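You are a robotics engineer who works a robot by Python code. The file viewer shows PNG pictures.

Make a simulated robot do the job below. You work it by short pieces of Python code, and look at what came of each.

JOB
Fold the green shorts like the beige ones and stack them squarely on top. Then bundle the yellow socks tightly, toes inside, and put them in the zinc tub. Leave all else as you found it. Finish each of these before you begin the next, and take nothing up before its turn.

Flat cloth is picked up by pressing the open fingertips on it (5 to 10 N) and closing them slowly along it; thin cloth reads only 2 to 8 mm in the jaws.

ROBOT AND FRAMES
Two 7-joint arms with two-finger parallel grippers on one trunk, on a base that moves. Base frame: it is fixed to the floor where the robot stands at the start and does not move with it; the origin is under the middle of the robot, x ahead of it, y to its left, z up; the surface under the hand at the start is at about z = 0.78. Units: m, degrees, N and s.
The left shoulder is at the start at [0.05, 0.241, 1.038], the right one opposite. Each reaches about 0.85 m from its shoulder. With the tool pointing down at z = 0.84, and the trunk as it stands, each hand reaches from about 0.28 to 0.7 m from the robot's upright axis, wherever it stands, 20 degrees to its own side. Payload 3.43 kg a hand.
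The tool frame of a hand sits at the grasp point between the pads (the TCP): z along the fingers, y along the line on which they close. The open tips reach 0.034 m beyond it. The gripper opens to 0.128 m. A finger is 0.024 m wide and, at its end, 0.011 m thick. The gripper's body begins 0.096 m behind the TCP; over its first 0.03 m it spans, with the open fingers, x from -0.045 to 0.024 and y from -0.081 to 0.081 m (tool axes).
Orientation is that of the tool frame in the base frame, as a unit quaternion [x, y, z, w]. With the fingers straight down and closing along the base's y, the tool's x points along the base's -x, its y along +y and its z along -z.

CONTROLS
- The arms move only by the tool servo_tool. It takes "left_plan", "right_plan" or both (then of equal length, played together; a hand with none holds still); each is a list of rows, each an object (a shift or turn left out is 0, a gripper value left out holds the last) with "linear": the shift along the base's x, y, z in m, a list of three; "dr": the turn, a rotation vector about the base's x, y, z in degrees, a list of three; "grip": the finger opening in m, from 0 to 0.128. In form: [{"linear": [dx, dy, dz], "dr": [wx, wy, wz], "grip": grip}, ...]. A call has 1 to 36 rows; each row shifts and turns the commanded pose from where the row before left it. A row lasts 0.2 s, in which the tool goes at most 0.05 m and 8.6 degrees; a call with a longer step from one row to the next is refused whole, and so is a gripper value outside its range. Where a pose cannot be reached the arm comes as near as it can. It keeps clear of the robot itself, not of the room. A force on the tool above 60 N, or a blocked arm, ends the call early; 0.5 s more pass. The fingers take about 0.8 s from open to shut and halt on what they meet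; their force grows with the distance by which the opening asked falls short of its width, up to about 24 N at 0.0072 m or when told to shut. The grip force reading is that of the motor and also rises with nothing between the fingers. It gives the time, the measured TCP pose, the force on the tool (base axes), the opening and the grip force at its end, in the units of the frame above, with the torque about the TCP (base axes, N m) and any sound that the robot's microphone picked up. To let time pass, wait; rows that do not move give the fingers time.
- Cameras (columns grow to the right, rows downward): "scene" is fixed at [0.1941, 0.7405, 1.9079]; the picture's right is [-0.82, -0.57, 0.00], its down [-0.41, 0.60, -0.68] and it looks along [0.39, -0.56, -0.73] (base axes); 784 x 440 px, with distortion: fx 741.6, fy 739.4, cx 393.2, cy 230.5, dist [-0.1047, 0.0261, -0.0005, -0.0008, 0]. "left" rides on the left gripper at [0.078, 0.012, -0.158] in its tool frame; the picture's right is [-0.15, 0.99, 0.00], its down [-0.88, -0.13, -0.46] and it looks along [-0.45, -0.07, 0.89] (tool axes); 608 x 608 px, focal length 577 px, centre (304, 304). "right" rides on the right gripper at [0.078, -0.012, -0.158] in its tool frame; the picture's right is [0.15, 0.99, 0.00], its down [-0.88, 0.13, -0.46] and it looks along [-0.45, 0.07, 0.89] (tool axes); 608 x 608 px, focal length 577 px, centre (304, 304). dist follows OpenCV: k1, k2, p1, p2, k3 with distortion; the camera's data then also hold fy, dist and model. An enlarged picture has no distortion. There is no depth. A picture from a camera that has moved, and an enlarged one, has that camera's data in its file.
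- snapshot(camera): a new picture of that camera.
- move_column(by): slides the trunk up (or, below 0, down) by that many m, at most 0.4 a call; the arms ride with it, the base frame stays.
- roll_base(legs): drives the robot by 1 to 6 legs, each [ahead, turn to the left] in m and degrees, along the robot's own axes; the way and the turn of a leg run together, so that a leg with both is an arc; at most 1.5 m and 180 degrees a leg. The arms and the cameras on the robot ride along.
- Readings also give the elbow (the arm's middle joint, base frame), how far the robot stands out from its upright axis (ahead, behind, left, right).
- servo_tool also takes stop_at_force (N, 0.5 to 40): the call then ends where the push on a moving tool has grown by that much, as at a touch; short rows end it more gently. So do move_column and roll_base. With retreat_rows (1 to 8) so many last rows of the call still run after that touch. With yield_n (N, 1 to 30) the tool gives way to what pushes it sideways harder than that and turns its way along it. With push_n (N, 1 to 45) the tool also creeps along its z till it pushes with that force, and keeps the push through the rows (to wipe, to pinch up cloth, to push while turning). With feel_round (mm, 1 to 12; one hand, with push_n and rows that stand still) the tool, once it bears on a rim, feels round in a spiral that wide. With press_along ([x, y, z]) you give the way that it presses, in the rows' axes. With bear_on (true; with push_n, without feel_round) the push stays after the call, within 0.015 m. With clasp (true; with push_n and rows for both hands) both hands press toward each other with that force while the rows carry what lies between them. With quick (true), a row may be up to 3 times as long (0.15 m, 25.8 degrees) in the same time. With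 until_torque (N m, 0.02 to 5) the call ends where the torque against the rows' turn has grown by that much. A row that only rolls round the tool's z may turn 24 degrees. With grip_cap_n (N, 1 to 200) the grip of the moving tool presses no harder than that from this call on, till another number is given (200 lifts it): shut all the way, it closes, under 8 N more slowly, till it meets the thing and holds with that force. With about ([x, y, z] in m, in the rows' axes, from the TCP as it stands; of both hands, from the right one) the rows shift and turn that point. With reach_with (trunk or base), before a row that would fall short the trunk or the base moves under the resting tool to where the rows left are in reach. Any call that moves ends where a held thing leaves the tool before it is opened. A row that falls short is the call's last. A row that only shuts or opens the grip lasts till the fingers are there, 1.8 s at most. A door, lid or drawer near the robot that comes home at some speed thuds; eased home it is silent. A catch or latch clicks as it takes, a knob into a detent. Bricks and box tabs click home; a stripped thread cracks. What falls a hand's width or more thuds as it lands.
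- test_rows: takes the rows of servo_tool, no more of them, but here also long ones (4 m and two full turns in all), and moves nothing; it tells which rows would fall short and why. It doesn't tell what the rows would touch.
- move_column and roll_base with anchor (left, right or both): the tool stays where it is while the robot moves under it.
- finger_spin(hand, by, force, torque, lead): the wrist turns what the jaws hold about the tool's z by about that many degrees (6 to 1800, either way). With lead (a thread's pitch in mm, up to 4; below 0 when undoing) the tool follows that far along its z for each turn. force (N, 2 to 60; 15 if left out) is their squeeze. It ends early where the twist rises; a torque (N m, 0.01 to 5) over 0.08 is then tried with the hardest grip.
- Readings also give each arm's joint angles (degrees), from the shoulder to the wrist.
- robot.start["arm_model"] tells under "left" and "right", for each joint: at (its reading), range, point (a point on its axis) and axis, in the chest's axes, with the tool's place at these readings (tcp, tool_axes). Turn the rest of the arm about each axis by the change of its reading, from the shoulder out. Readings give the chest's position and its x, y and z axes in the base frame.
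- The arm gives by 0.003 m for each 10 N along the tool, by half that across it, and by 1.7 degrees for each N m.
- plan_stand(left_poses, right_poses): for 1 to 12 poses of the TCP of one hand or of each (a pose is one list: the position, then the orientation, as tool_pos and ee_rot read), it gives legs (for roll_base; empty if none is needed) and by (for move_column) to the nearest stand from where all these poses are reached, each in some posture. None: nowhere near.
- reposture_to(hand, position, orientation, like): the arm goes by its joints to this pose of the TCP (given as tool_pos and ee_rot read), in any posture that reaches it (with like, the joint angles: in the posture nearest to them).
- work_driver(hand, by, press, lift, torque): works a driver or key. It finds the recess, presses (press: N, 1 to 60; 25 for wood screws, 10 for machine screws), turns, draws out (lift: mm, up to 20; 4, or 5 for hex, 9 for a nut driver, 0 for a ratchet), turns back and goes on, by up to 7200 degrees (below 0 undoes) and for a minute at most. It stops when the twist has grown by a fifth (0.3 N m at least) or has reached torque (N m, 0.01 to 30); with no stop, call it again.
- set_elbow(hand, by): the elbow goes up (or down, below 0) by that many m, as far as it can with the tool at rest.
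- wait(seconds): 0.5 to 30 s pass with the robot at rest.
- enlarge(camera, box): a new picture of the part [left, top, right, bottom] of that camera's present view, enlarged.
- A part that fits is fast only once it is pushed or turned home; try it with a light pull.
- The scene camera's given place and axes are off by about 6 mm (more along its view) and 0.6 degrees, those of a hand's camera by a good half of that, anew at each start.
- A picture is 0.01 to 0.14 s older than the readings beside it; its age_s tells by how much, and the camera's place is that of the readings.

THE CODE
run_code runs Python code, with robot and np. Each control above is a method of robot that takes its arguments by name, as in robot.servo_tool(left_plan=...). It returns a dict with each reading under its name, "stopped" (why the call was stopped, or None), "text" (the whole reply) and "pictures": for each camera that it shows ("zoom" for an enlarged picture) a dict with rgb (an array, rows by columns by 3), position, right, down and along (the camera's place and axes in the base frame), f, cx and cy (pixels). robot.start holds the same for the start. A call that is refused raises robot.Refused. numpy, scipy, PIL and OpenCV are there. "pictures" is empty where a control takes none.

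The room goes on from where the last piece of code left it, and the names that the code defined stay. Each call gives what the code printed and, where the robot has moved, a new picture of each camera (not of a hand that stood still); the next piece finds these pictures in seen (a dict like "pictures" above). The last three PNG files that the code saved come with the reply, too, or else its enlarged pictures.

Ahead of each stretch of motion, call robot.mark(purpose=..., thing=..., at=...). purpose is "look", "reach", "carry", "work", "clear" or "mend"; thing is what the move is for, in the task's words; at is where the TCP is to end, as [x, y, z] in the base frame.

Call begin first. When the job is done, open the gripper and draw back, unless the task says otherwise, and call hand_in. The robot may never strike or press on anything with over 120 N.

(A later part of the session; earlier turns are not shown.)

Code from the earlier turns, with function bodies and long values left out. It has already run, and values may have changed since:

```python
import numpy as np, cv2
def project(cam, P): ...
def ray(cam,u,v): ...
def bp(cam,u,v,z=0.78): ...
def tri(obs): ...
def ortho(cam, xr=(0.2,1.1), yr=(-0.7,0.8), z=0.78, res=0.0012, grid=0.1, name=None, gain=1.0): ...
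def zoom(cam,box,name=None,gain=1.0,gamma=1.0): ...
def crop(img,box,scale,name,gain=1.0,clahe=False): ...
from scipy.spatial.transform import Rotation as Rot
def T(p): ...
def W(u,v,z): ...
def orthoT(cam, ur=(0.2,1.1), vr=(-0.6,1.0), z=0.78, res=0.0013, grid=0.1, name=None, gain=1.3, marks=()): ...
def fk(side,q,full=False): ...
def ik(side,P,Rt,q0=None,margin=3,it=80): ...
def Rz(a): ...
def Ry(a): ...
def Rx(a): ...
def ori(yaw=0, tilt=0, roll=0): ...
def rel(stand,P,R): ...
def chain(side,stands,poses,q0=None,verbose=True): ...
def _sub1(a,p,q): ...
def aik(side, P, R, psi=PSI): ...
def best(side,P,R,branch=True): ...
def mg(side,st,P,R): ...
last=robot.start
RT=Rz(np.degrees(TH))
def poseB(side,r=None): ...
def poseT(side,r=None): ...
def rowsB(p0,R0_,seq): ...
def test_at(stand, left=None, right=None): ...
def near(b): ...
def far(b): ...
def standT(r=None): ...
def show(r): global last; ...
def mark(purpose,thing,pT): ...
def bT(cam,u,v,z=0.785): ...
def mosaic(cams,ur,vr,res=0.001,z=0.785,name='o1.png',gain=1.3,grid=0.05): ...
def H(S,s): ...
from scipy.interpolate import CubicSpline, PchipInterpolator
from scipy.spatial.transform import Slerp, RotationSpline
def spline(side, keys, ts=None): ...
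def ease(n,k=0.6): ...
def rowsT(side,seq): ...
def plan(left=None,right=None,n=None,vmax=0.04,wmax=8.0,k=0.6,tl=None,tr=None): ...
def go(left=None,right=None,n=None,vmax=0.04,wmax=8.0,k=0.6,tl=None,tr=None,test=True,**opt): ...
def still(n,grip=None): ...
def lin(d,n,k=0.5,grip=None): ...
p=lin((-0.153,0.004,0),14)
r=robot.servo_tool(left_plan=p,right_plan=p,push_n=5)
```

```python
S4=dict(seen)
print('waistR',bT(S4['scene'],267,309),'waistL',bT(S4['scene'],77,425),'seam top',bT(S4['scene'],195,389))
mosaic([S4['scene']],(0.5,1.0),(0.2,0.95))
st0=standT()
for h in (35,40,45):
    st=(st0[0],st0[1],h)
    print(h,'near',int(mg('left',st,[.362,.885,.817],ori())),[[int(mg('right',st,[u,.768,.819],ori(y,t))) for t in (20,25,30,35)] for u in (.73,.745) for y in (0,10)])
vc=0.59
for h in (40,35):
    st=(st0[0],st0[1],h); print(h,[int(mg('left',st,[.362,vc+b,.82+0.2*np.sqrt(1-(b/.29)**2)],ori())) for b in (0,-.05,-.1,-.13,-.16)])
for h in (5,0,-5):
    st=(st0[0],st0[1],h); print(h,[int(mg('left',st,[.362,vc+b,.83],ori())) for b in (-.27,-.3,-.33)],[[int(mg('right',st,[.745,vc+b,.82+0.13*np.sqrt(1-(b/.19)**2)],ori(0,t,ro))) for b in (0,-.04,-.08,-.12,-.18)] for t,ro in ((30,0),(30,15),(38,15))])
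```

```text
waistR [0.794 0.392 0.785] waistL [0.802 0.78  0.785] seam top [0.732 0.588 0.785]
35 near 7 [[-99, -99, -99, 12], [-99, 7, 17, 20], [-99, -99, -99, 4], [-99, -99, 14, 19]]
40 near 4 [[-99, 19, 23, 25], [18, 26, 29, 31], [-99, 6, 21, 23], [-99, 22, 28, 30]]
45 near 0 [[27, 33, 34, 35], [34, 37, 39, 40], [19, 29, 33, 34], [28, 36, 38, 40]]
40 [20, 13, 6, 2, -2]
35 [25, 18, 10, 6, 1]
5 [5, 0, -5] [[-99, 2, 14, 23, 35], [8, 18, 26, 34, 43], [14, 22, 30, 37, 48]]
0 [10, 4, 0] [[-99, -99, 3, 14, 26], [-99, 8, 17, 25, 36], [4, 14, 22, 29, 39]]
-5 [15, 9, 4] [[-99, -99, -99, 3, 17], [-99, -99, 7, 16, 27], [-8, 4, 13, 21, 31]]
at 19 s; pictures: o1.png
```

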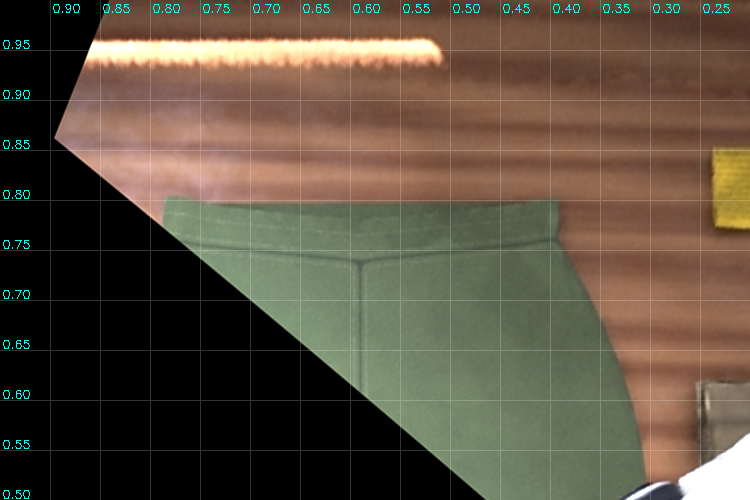

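```python
def before_turn(P,R,dh,st=None):
    st=standT() if st is None else st; c=np.array([st[0],st[1],0]); M=Rz(-dh)
    return c+M@(np.array(P)-c), M@R
dh=27
pl,rl=before_turn([.365,.878,.885],ori(8),dh); pr,rr=before_turn([.735,.762,.885],ori(5,27),dh)
mark('reach','green shorts',(0.745,0.768,0.82))
r=go(left=[([.356,.766,.85],ori()),(pl,rl,0.042)],right=[([.362,.413,.86],ori()),([.55,.42,.905],ori(-8,10),0.08),(pr,rr,0.042)],tl=[.22,1],tr=[.2,.55,1],vmax=0.048)
r=robot.roll_base(legs=[[0,dh]]); show(r)
```

```text
rows 19
t 23.1 stopped None stand [ 0.076  0.441 15.1  ]
left p [0.53  0.698 0.883] yaw/tilt/roll [-19.2  -0.3   0. ] F [-0.7, -1.2, -0.3] w 0.0422 gf 0.1 q [102.1, 28.3, -93.1, 84.4, -79.5, 93.9, -158.2]
right p [0.807 0.427 0.883] yaw/tilt/roll [-22.2  26.8  -0.3] F [-0.4, 1.4, 1.5] w 0.041 gf 0.1 q [103.7, 8.8, -113.2, 42.5, -90.8, 77.0, -108.7]
t 25.0 stopped None stand [ 0.074  0.434 42.1  ]
left p [0.362 0.876 0.883] yaw/tilt/roll [ 7.8 -0.3 -0.1] F [-0.1, 0.1, -0.9] w 0.0422 gf 0.1 q [102.0, 28.4, -93.1, 84.5, -79.6, 93.8, -158.2]
right p [0.733 0.76  0.883] yaw/tilt/roll [ 5.3 26.7 -0.3] F [-1.0, 0.9, 1.8] w 0.041 gf 0.1 q [103.7, 8.9, -113.1, 42.5, -90.8, 76.9, -109.2]
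at 25 s; pictures: scene, right, left
```

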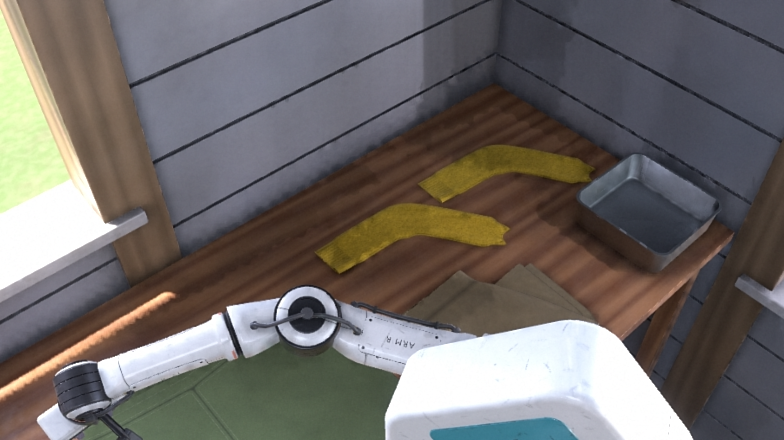

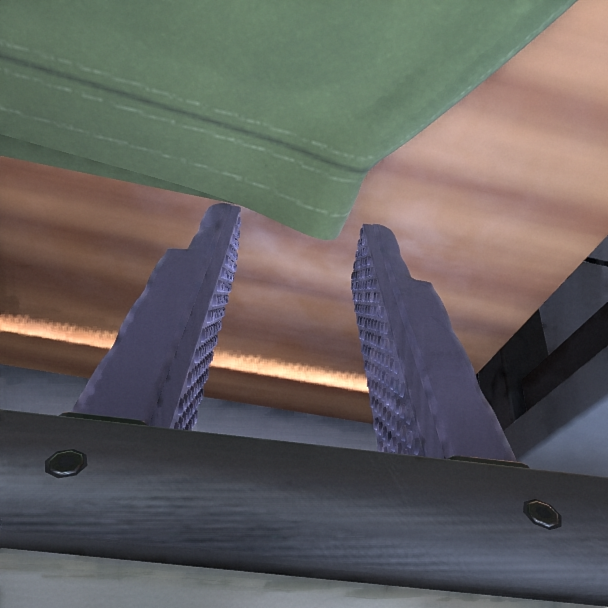

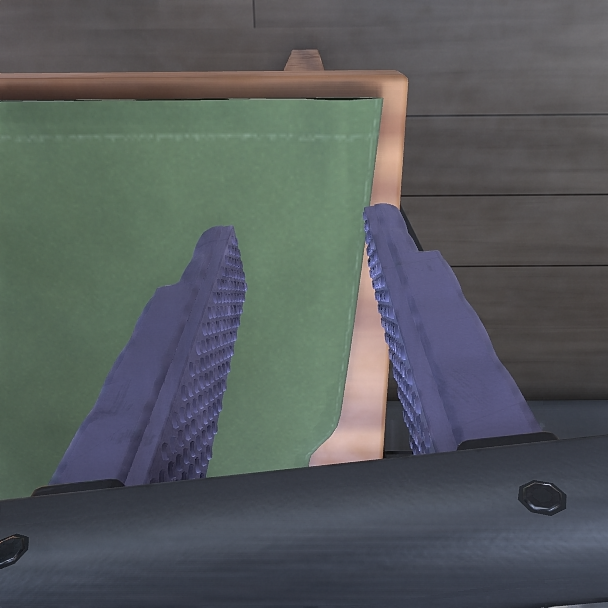

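```python
S5=dict(seen)
print('hem corner',bT(S5['left'],381,99,.787),'edge',bT(S5['left'],372,200,.787),bT(S5['left'],356,310,.787),'table',bT(S5['left'],402,170,.777))
print('waist corner',bT(S5['right'],339,238,.787),'band bottom',bT(S5['right'],364,172,.787),'edge',bT(S5['right'],420,128,.787),bT(S5['right'],577,0,.787))
mosaic([S4['scene'],H(S5,'right'),H(S5,'left')],(0.28,0.9),(0.5,1.0),res=0.0007,z=0.786)
```

```text
hem corner [0.318 0.91  0.787] edge [0.361 0.908 0.787] [0.418 0.902 0.787] table [0.35  0.922 0.777]
waist corner [0.805 0.789 0.787] band bottom [0.76  0.788 0.787] edge [0.732 0.803 0.787] [0.67  0.834 0.787]
at 25 s; pictures: o1.png
```

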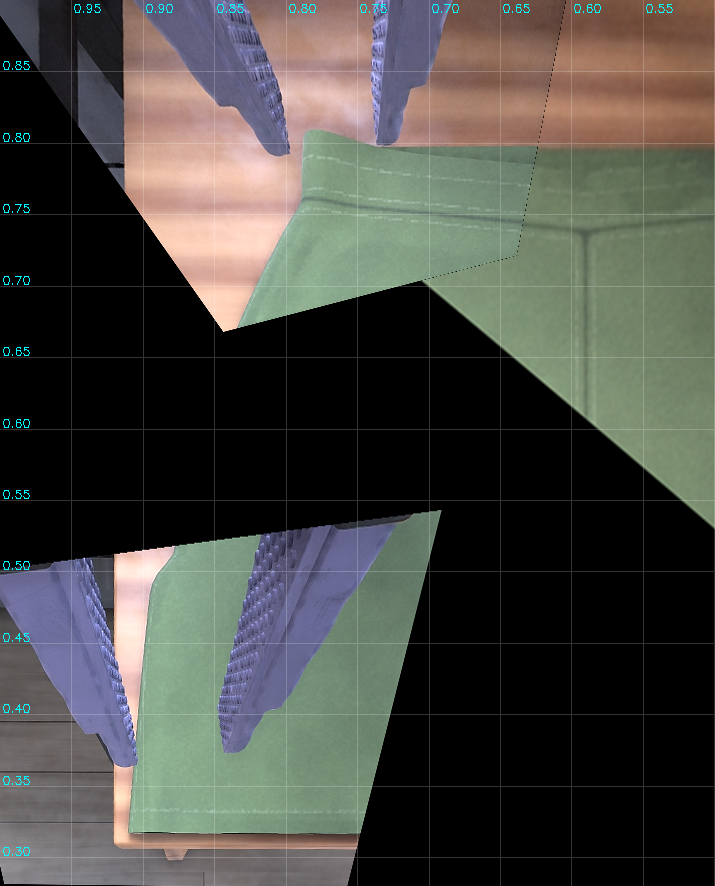

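```python
mark('reach','green shorts',(0.745,0.768,0.819))
r=go(left=[([.360,.881,.8185],ori(3))],right=[([.744,.768,.8205],ori(3,27))],vmax=0.02)
def pinch_rows(w0,shift,n=5,pre=4):
    rows=still(pre)
    ws=list(np.linspace(w0,0.014,n)[1:])+[0.0]
    prev=w0
    for w in ws:
        f=(prev-max(w,0.005))/(w0-0.005); prev=max(w,0.005)
        rows.append({'linear':[float(x) for x in W(*shift)*f],'grip':float(w)})
    return rows+still(3,0.0)
mark('work','green shorts',(0.744,0.755,0.819))
p=pinch_rows(0.042,(0,-0.014,0))
r=robot.servo_tool(left_plan=p,right_plan=p,push_n=7); show(r)
```

```text
rows 4
t 26.2 stopped None stand [ 0.074  0.434 42.1  ]
left p [0.36  0.881 0.818] yaw/tilt/roll [3.  0.2 0.1] F [0.9, 0.7, 1.4] w 0.0422 gf 0.1 q [95.8, 29.8, -95.5, 86.9, -85.0, 87.5, -162.4]
right p [0.743 0.768 0.821] yaw/tilt/roll [ 3.1 26.9  0.1] F [-0.1, 0.4, 1.2] w 0.041 gf 0.1 q [96.3, 5.4, -114.3, 34.7, -92.5, 71.9, -108.7]
t 28.8 stopped None stand [ 0.074  0.434 42.1  ]
left p [0.36  0.867 0.817] yaw/tilt/roll [3.  0.4 0.2] F [0.3, 1.5, 7.0] w 0.0036 gf 3.6 q [95.6, 29.3, -95.4, 88.7, -85.3, 87.2, -160.0]
right p [0.745 0.756 0.82 ] yaw/tilt/roll [ 2.9 26.9  0.3] F [-1.5, 3.8, 7.9] w 0.0086 gf 24.0 q [97.3, 8.8, -114.6, 40.4, -93.1, 71.4, -106.3]
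at 29 s; pictures: scene, right, left
```

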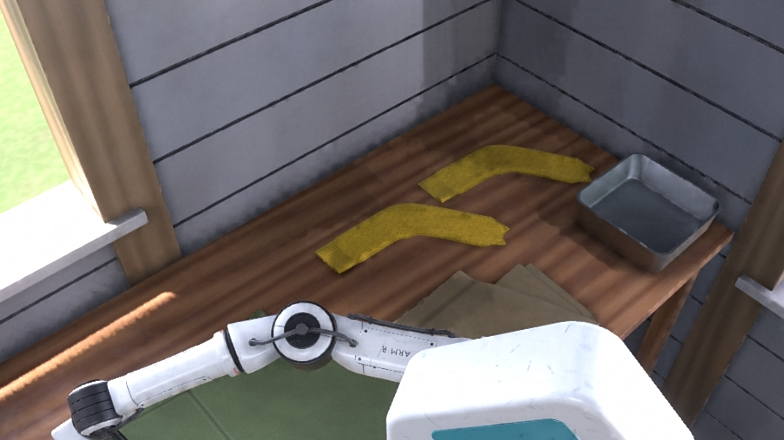

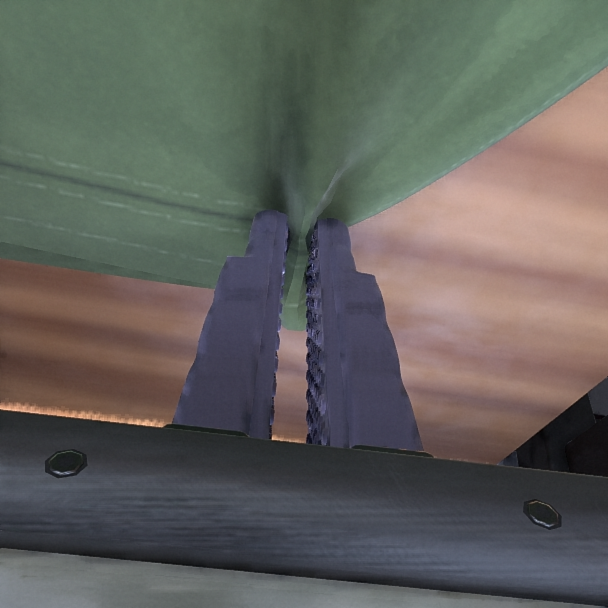

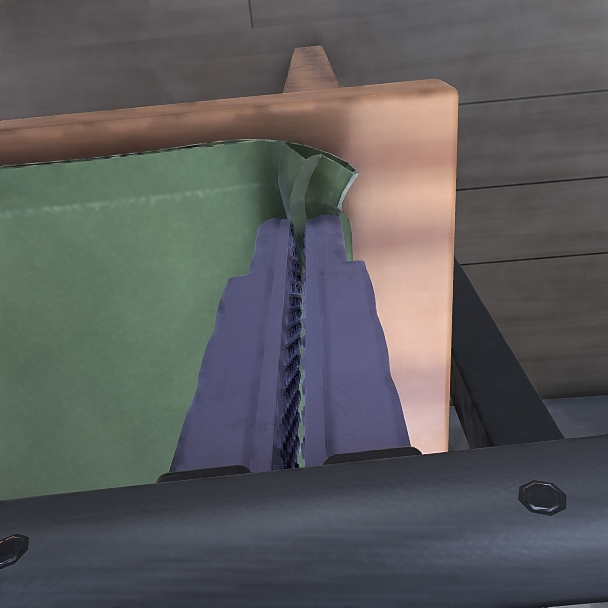

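```python
z=zoom('left',[220,110,400,290],'a1.png',1.4)
z=zoom('right',[180,100,440,360],'a2.png',1.4)
r=robot.wait(seconds=0.5); show(r)
```

```text
t 29.3 stopped None stand [ 0.074  0.434 42.1  ]
left p [0.36  0.867 0.817] yaw/tilt/roll [3.1 0.4 0.2] F [0.6, 1.4, 6.7] w 0.0036 gf 3.3 q [95.6, 29.3, -95.4, 88.8, -85.3, 87.2, -160.0]
right p [0.745 0.756 0.82 ] yaw/tilt/roll [ 2.9 26.9  0.3] F [-1.7, 3.8, 8.3] w 0.0086 gf 24.0 q [97.3, 8.8, -114.7, 40.4, -93.1, 71.4, -106.3]
at 29 s; pictures: scene, a1.png, a2.png
```

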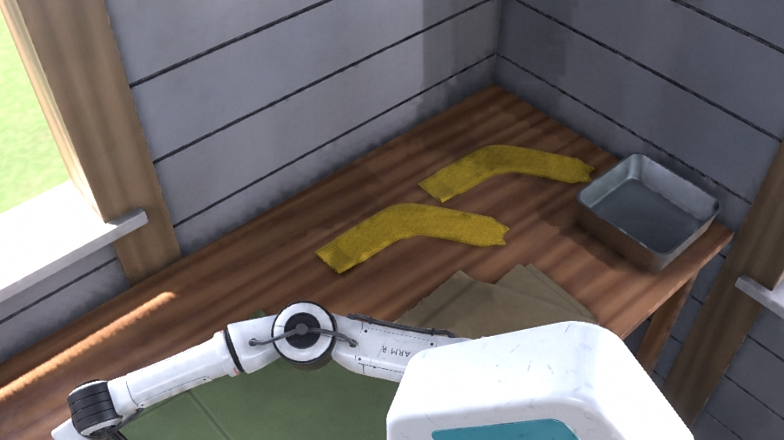

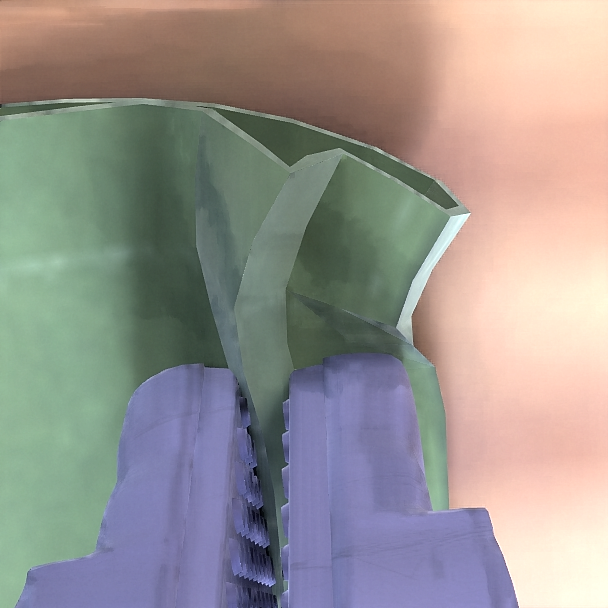

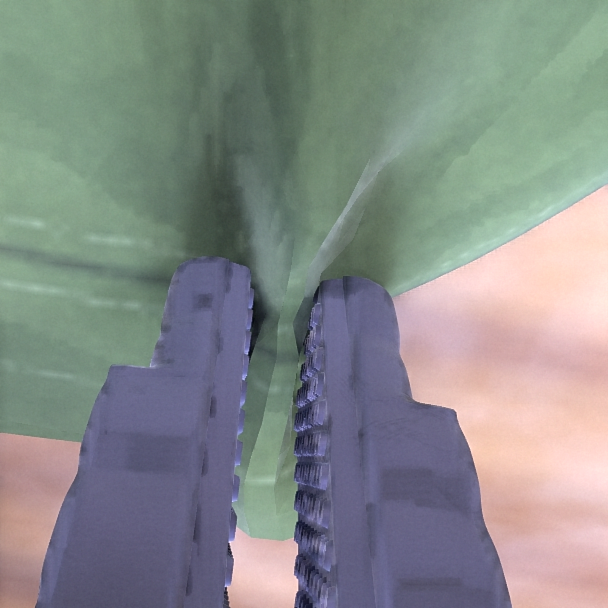

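```python
def tip(side): p,R=poseT(side); return p+0.032*R[:,2]
def fromtip(t,R): return np.array(t)-0.032*R[:,2]
tL,tR=tip('left'),tip('right'); print(tL,tR)
vc=0.592
RL,RR=tL[1]-vc,tR[1]-vc; print(RL,RR)
def arc(phi,R): 
    s=np.sin(np.radians(phi)); rho=1-0.115*min(1,max(s,0)/0.42)**0.7
    return R*rho*np.cos(np.radians(phi)),R*rho*s
def keyL(phi):
    b,h=arc(phi,RL); R=ori(3*(1-min(1,phi/90)),0,0); return (fromtip([tL[0]+0.003*min(1,phi/20),vc+b,tL[2]+h],R),R)
def keyR(phi):
    b,h=arc(phi,RR); R=ori(3*(1-min(1,phi/90)),np.interp(phi,[0,105,180],[27,35,28]),np.interp(phi,[0,40,105,180],[0,0,16,32])); return (fromtip([tR[0]-0.003*min(1,phi/20),vc+b,tR[2]+h],R),R)
st0=standT()
for phi in (20,45,70,90,100,105,110):
    print(phi,keyL(phi)[0],keyR(phi)[0],[int(mg('left',(st0[0],st0[1],h),*keyL(phi))) for h in (42,0,-4)],[int(mg('right',(st0[0],st0[1],h),*keyR(phi))) for h in (42,0,-4)])
ph=[6,14,25,40,55,70,85,103]
kw=plan([keyL(p) for p in ph],[keyR(p) for p in ph],n=18,tl=np.array(ph)/103,tr=np.array(ph)/103)
print(robot.test_rows(**kw)['text'])
```

```text
[0.36  0.867 0.785] [0.759 0.757 0.791]
0.2754158577220859 0.1649420467175181
20 [0.363 0.825 0.902] [0.741 0.731 0.87 ] [13, 22, 20] [35, -99, -99]
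45 [0.363 0.764 0.989] [0.74  0.694 0.922] [16, 21, 21] [35, -99, -99]
70 [0.363 0.675 1.046] [0.739 0.638 0.955] [19, 14, 16] [36, -99, -99]
90 [0.363 0.592 1.061] [0.739 0.585 0.963] [18, 16, 15] [38, -3, -99]
100 [0.363 0.55  1.057] [0.739 0.558 0.96 ] [13, 19, 18] [39, 8, 0]
105 [0.363 0.529 1.052] [0.739 0.545 0.957] [10, 21, 19] [41, 12, 4]
110 [0.363 0.509 1.046] [0.739 0.533 0.953] [8, 22, 22] [39, 16, 8]
every row is in reach
at 29 s; pictures: scene
```

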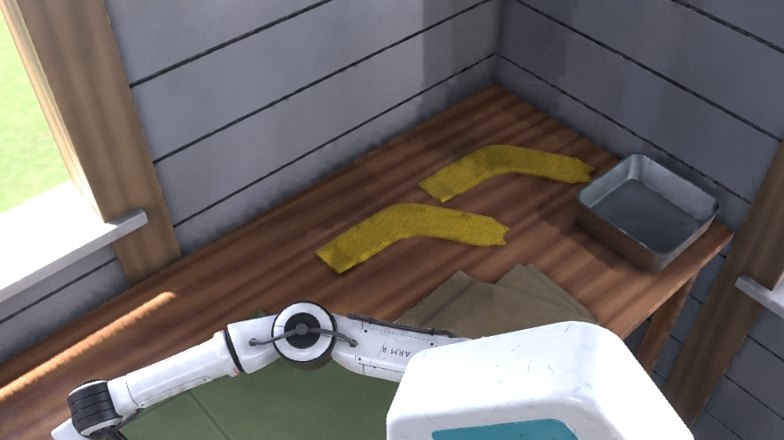

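```python
mark('work','green shorts',(0.363,0.33,0.83))
ph=[6,14,25,40]
r=go([keyL(p) for p in ph],[keyR(p) for p in ph],n=10,tl=np.array(ph)/40,tr=np.array(ph)/40,k=0.5)
```

```text
rows 10
t 31.8 stopped None stand [ 0.074  0.434 42.1  ]
left p [0.363 0.778 0.97 ] yaw/tilt/roll [ 1.5 -0.3 -0. ] F [-0.3, -0.2, -0.2] w 0.0024 gf 23.8 q [110.3, 20.1, -86.3, 88.4, -70.8, 101.3, -150.0]
right p [0.742 0.702 0.908] yaw/tilt/roll [ 1.6 30.  -0.4] F [-0.3, 2.5, -0.2] w 0.0086 gf 24.0 q [110.5, 20.8, -115.1, 62.2, -94.7, 78.7, -98.9]
at 32 s; pictures: scene, right, left
```

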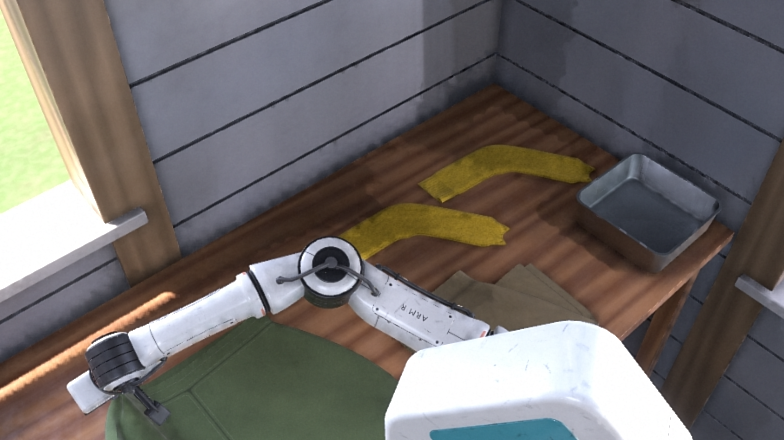

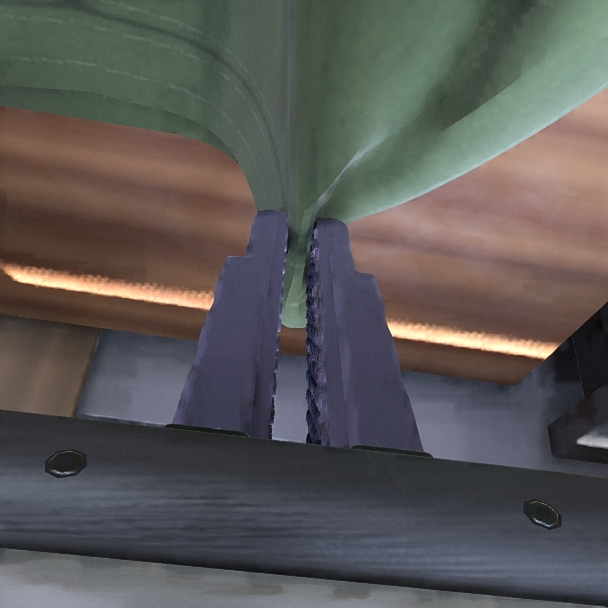

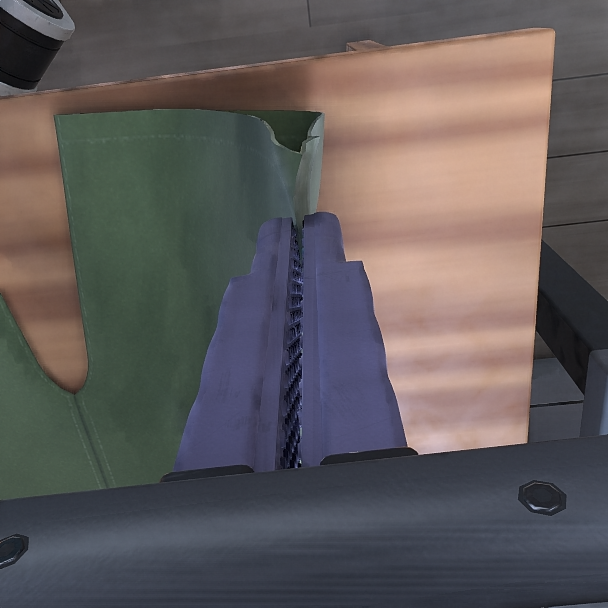

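```python
ph=[55,70,85,97,108]
r=go([keyL(p) for p in ph],[keyR(p) for p in ph],n=12,tl=(np.array(ph)-40)/68,tr=(np.array(ph)-40)/68,k=0.6)
S6=dict(left=r['pictures'].get('left'),right=r['pictures'].get('right'),scene=r['pictures'].get('scene'))
r=robot.roll_base(legs=[[0,-43]],anchor='both'); show(r); print(r['text'][:300])
```

```text
rows 12
t 35.1 stopped None stand [ 0.074  0.434 42.1  ]
left p [0.364 0.517 1.048] yaw/tilt/roll [ 0.1  0.  -0.1] F [1.2, -0.2, -0.5] w 0.0024 gf 23.9 q [128.4, -11.4, -79.3, 78.0, -53.3, 98.6, -126.1]
right p [0.739 0.538 0.955] yaw/tilt/roll [ 0.  34.8 16.7] F [-0.1, 2.4, -0.2] w 0.0084 gf 24.2 q [125.7, 64.3, -115.1, 107.3, -105.7, 71.5, -98.4]
t 42.2 stopped None stand [ 0.071  0.438 -1.6  ]
left p [0.364 0.515 1.048] yaw/tilt/roll [-0.8 -0.1 -0.2] F [0.6, -0.4, -0.7] w 0.0024 gf 23.4 q [131.4, 30.0, -85.0, 111.8, -46.6, 98.6, -92.5]
right p [0.74  0.532 0.954] yaw/tilt/roll [-0.4 34.7 16.9] F [-0.9, -1.0, -0.7] w 0.0084 gf 24.3 q [106.4, -5.3, -99.7, 50.3, -88.8, 58.1, -126.7]
t: 42.2
left_tool_pos: [0.4814, 0.4073, 1.0475]
left_ee_rot: [0.133, 0.991, -0.002, -0.001]
left_force: [0.6, -0.4, -0.7]
left_wrist_torque: [0.02, -0.09, 0.17]
left_width: 0.0024
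left_finger_force: 23.4
left_joint angles: [131.4, 30.0, -85.0, 111.8, -46.6, 98.6, -92.5]
left_elbow: [0.533, 0.698, 1.
at 42 s; pictures: scene, right, left
```

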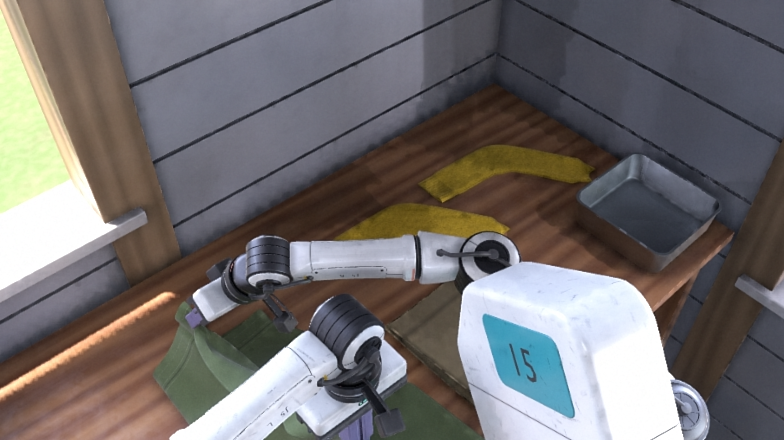

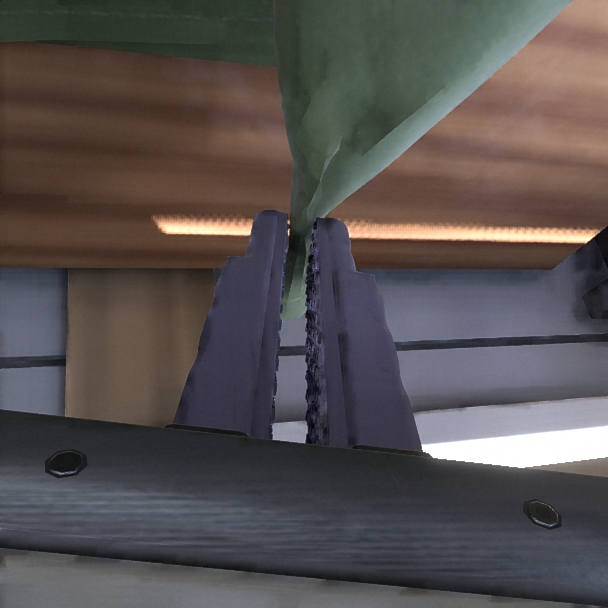

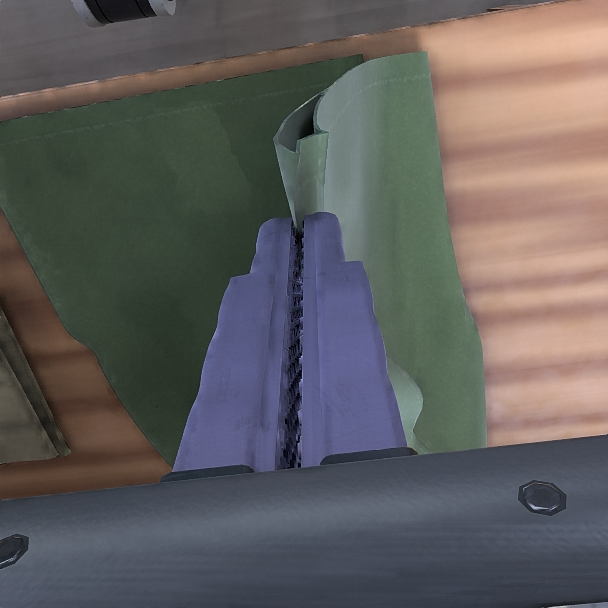

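```python
mosaic([H(seen,'left')],(0.28,0.75),(0.2,0.75),res=0.0008,name='o2.png')
ph=[122,136,150,160,168]
r=go([keyL(p) for p in ph],[keyR(p) for p in ph],n=13,tl=(np.array(ph)-108)/60,tr=(np.array(ph)-108)/60,k=0.7)
```

```text
rows 13
t 45.7 stopped None stand [ 0.071  0.438 -1.6  ]
left p [0.363 0.342 0.87 ] yaw/tilt/roll [-0.1  0.1 -0.1] F [1.3, 0.6, -0.1] w 0.0024 gf 24.3 q [118.0, -3.6, -99.6, 102.6, -64.3, 74.0, -78.7]
right p [0.743 0.426 0.847] yaw/tilt/roll [-0.5 29.2 29.6] F [-0.4, 0.7, 0.4] w 0.0082 gf 24.2 q [91.7, 18.1, -95.5, 65.3, -83.5, 45.7, -143.0]
at 46 s; pictures: scene, right, left, o2.png
```

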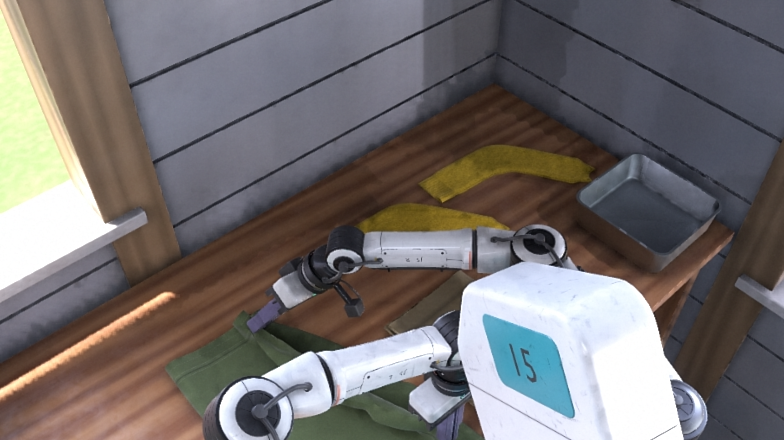

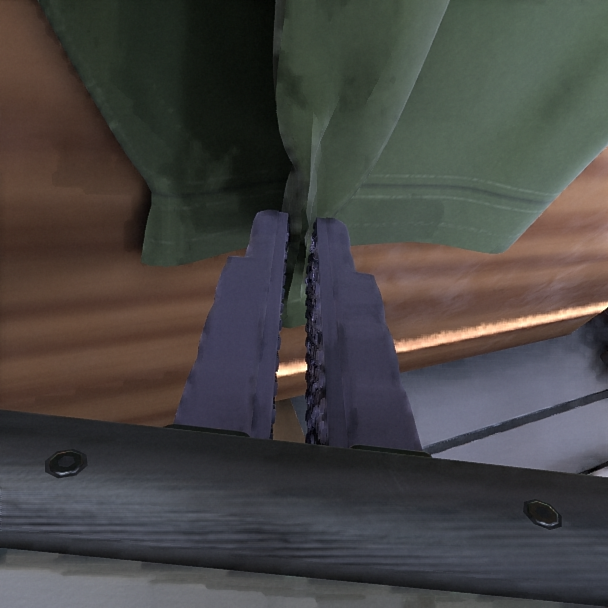

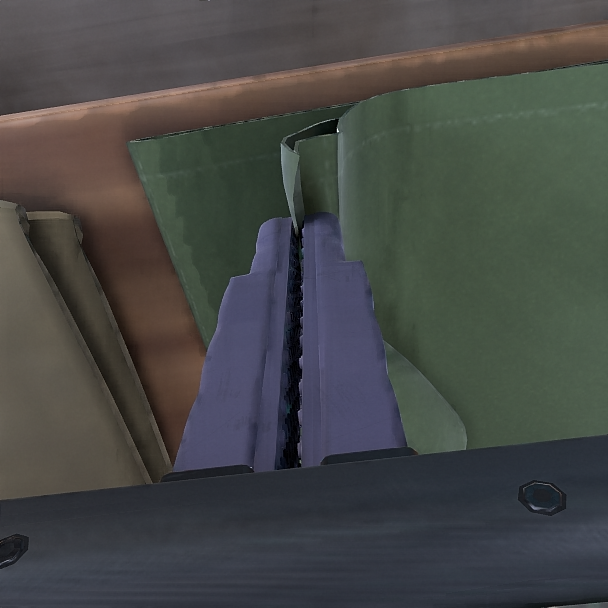

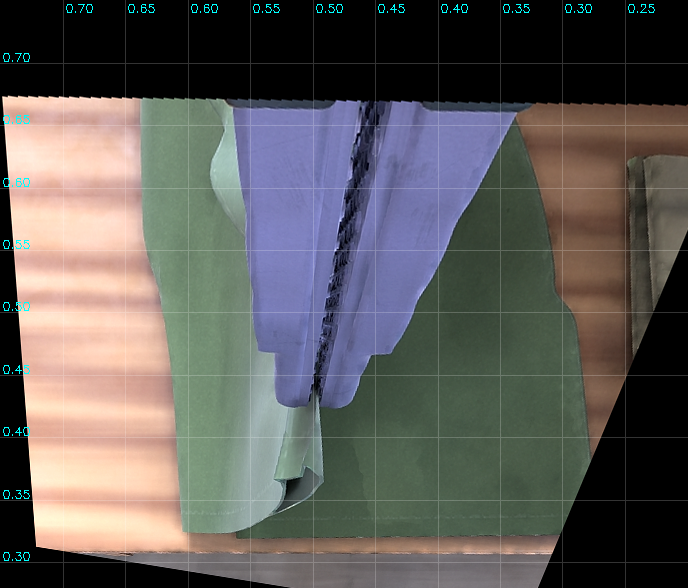

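```python
S7=dict(seen)
z=zoom('scene',[150,280,450,440],'a1.png',1.8)
mosaic([S7['scene']],(0.45,0.9),(0.2,0.75),res=0.0007,name='o1.png',gain=1.7,z=0.79)
print('fold at waist',bT(S7['scene'],165,364,.79),bT(S7['right'],503,253,.79),'lower waist corner',bT(S7['right'],142,264),bT(S7['right'],151,195),'lower hem corner',bT(S7['left'],129,142))
print(tip('left'),tip('right'))
```

```text
fold at waist [0.809 0.603 0.79 ] [0.819 0.624 0.79 ] lower waist corner [0.807 0.401 0.785] [0.766 0.398 0.785] lower hem corner [0.324 0.274 0.785]
[0.363 0.342 0.838] [0.756 0.442 0.823]
at 46 s; pictures: a1.png, o1.png
```

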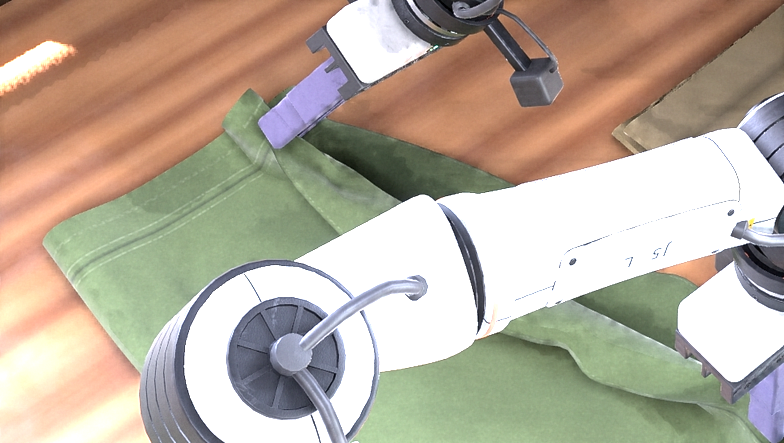

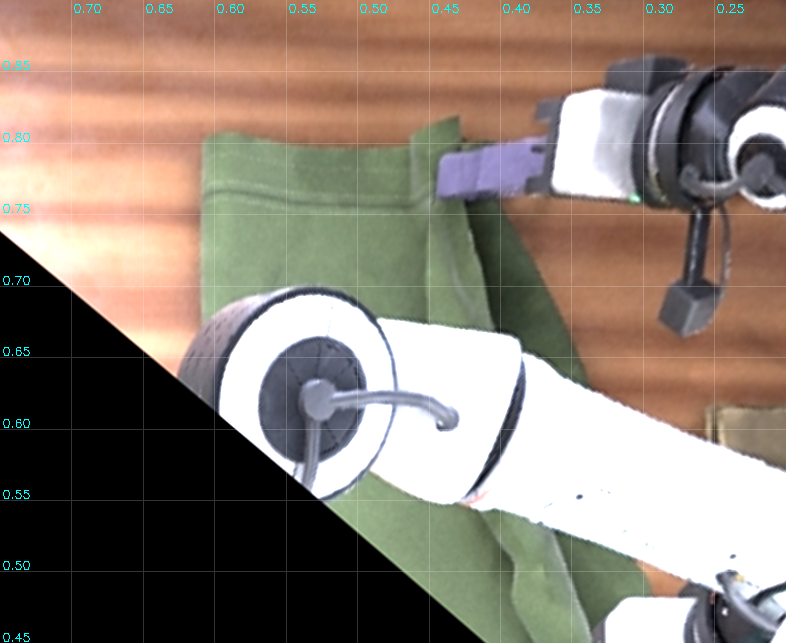

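```python
Rl=ori(0,0,3); Rr=ori(0,28,35)
r=go([(fromtip([.361,.328,.82],Rl),Rl),(fromtip([.360,.316,.801],Rl),Rl)],[(fromtip([.754,.434,.812],Rr),Rr),(fromtip([.753,.427,.803],Rr),Rr)],n=6)
z=zoom('scene',[150,280,450,440],'a1.png',1.5)
print('fold',bT(r['pictures']['scene'],168,362,.79))
mosaic([r['pictures']['scene']],(0.45,0.9),(0.2,0.75),res=0.0007,name='o1.png',gain=1.7,z=0.79)
```

```text
rows 6
t 47.4 stopped None stand [ 0.071  0.438 -1.6  ]
left p [0.36  0.314 0.834] yaw/tilt/roll [0.  0.1 3.1] F [0.9, -0.1, -0.3] w 0.0024 gf 23.9 q [115.5, -12.5, -103.4, 95.1, -64.8, 73.4, -78.6]
right p [0.74  0.409 0.827] yaw/tilt/roll [ 0.4 28.2 35. ] F [-0.6, 0.4, 0.2] w 0.0079 gf 23.0 q [86.0, 21.9, -90.8, 64.2, -77.3, 44.7, -155.0]
Traceback (most recent call last):
  File "code32", line 5, in <module>
    print('fold',bT(r['pictures']['scene'],168,362,.79))
                    ~~~~~~~~~~~~~^^^^^^^^^
KeyError: 'scene'
at 47 s; pictures: scene, right, left, a1.png
```

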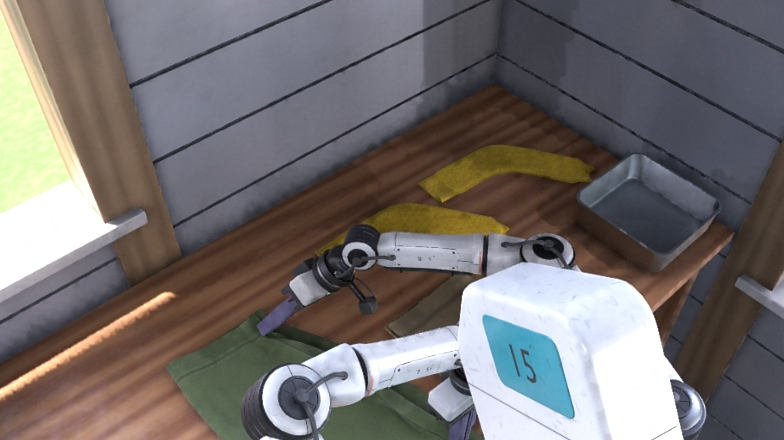

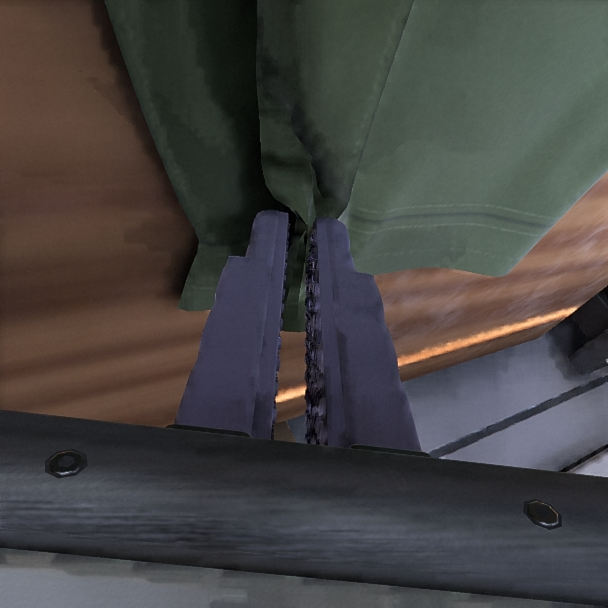

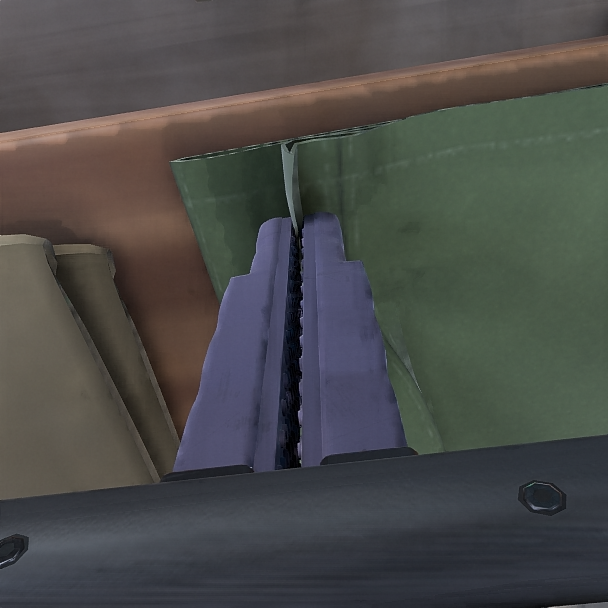

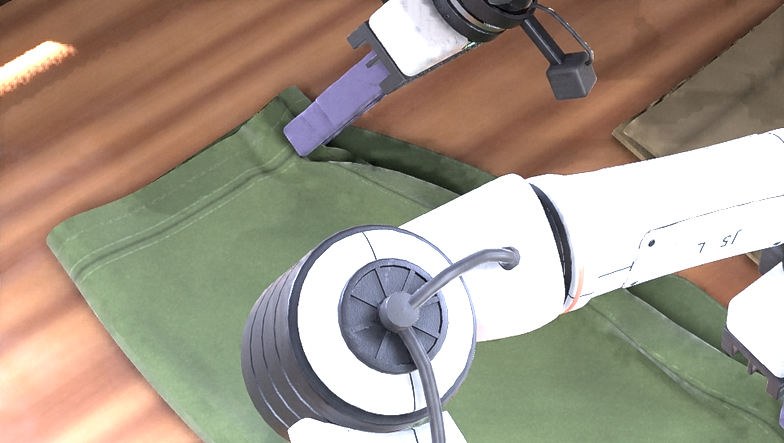

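```python
mark('clear','green shorts',(0.40,0.33,0.93))
Rl=ori(0,0,3); Rr=ori(0,28,35); Rr2=ori(0,26,25)
sl=[([.360,.312,.801],Rl,0.0),([.360,.308,.801],Rl,0.0),([.360,.302,.801],Rl,0.016),([.360,.296,.802],Rl,0.028),([.360,.294,.802],Rl,0.028),([.360,.286,.804],Rl,0.028),([.360,.279,.81],Rl,0.028),([.361,.275,.828],Rl,0.028),([.365,.285,.86],Rl,0.028),([.372,.305,.89],ori(0,0,0),0.028),([.378,.32,.905],ori(0,0,0),0.028)]
sr=[([.753,.423,.803],Rr,0.0),([.753,.419,.803],Rr,0.0),([.753,.417,.806],Rr,0.018),([.753,.414,.81],Rr,0.028),([.753,.411,.811],Rr,0.028),([.753,.400,.812],Rr,0.028),([.753,.386,.815],Rr,0.028),([.752,.372,.828],ori(0,27,31),0.028),([.745,.362,.855],ori(0,25,25),0.028),([.73,.355,.885],ori(0,22,19),0.028),([.715,.352,.90],ori(0,19,14),0.028)]
kw=dict(left_plan=rowsT('left',[(fromtip(p,R),R,g) for p,R,g in sl]),right_plan=rowsT('right',[(fromtip(p,R),R,g) for p,R,g in sr]))
t=robot.test_rows(**kw); print(t['text'])
if t['text'].startswith('every row is in reach'):
    r=robot.servo_tool(**kw); show(r)
    z=zoom('scene',[150,280,450,440],'a1.png',1.5)
```

```text
left hand would fall short: row 8 (row 8: the arm would meet the robot's body; short by 0.006 m and 0.0 degrees; another posture of the arm reaches the last pose; with reach_with the robot looks for a place from which the rows are in reach)
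at 47 s; pictures: scene
```

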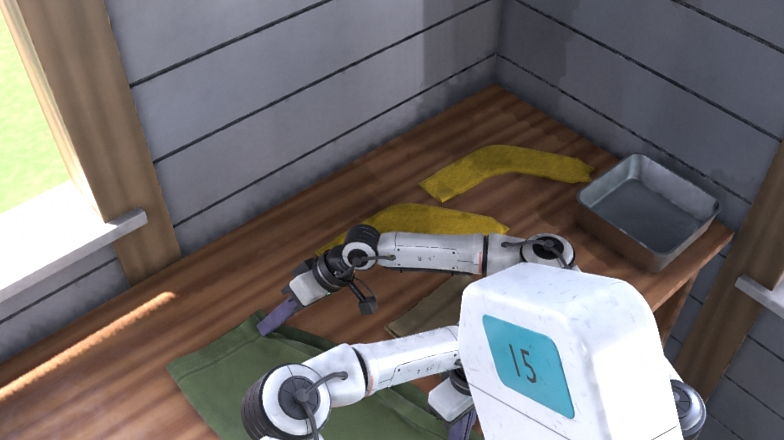

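```python
sl=[([.360,.312,.801],ori(0,0,3),0.0),([.360,.308,.801],ori(0,0,3),0.0),([.360,.302,.801],ori(0,0,2),0.016),([.360,.296,.802],ori(0,0,1),0.028),([.360,.294,.802],ori(0,0,0),0.028),([.360,.286,.804],ori(0,0,-2),0.028),([.360,.279,.81],ori(0,0,-4),0.028),([.361,.275,.828],ori(0,0,-5),0.028),([.365,.285,.86],ori(0,0,-4),0.028),([.372,.305,.89],ori(0,0,-2),0.028),([.378,.32,.905],ori(0,0,0),0.028)]
kw=dict(left_plan=rowsT('left',[(fromtip(p,R),R,g) for p,R,g in sl]),right_plan=rowsT('right',[(fromtip(p,R),R,g) for p,R,g in sr]))
t=robot.test_rows(**kw); print(t['text'])
if t['text'].startswith('every row is in reach'):
    r=robot.servo_tool(**kw); show(r)
    z=zoom('scene',[150,280,450,440],'a1.png',1.5)
```

```text
every row is in reach
t 50.1 stopped None stand [ 0.071  0.438 -1.6  ]
left p [0.377 0.32  0.937] yaw/tilt/roll [-0.1 -0.2 -0.1] F [1.3, 0.6, -0.3] w 0.0286 gf 0.1 q [121.4, -5.7, -93.4, 91.6, -58.5, 83.1, -84.4]
right p [0.705 0.344 0.93 ] yaw/tilt/roll [ 0.  19.  13.7] F [0.4, 0.8, -1.9] w 0.0278 gf 0.0 q [106.3, 21.2, -97.7, 66.9, -78.3, 71.4, -137.9]
at 50 s; pictures: scene, right, left, a1.png
```

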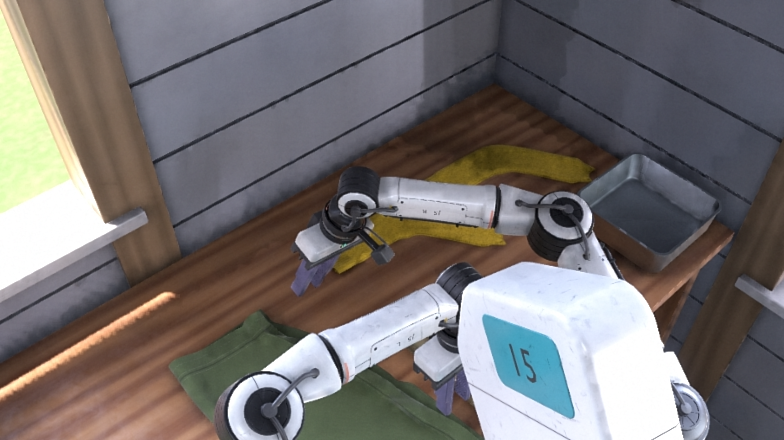

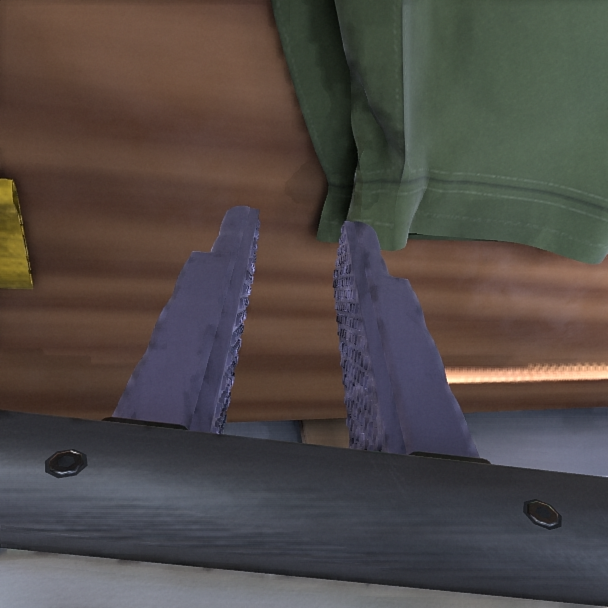

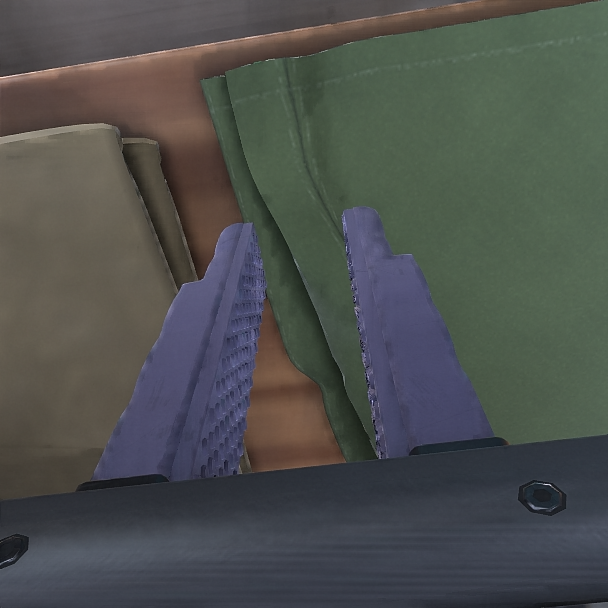

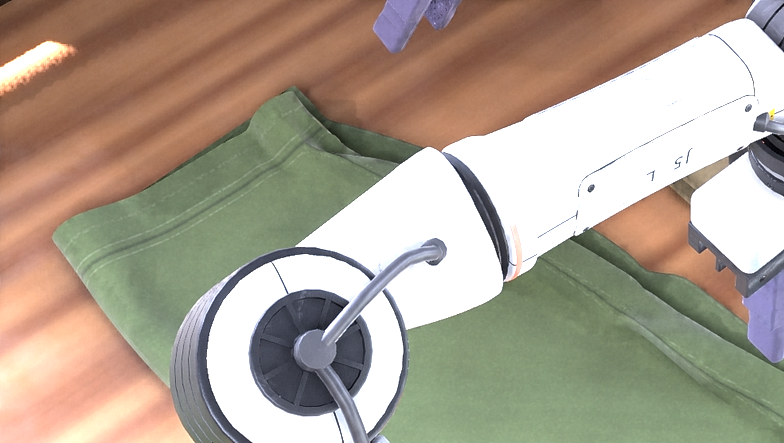

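```python
S8=dict(seen)
z=zoom('right',[250,0,530,280],'a1.png',1.6)
z=zoom('left',[150,30,450,330],'a2.png',1.6)
mosaic([S8['scene'],H(S8,'right'),H(S8,'left')],(0.28,0.88),(0.18,0.68),res=0.0007,name='o1.png',gain=1.6,z=0.788)
```

```text
at 50 s; pictures: a1.png, a2.png, o1.png
```

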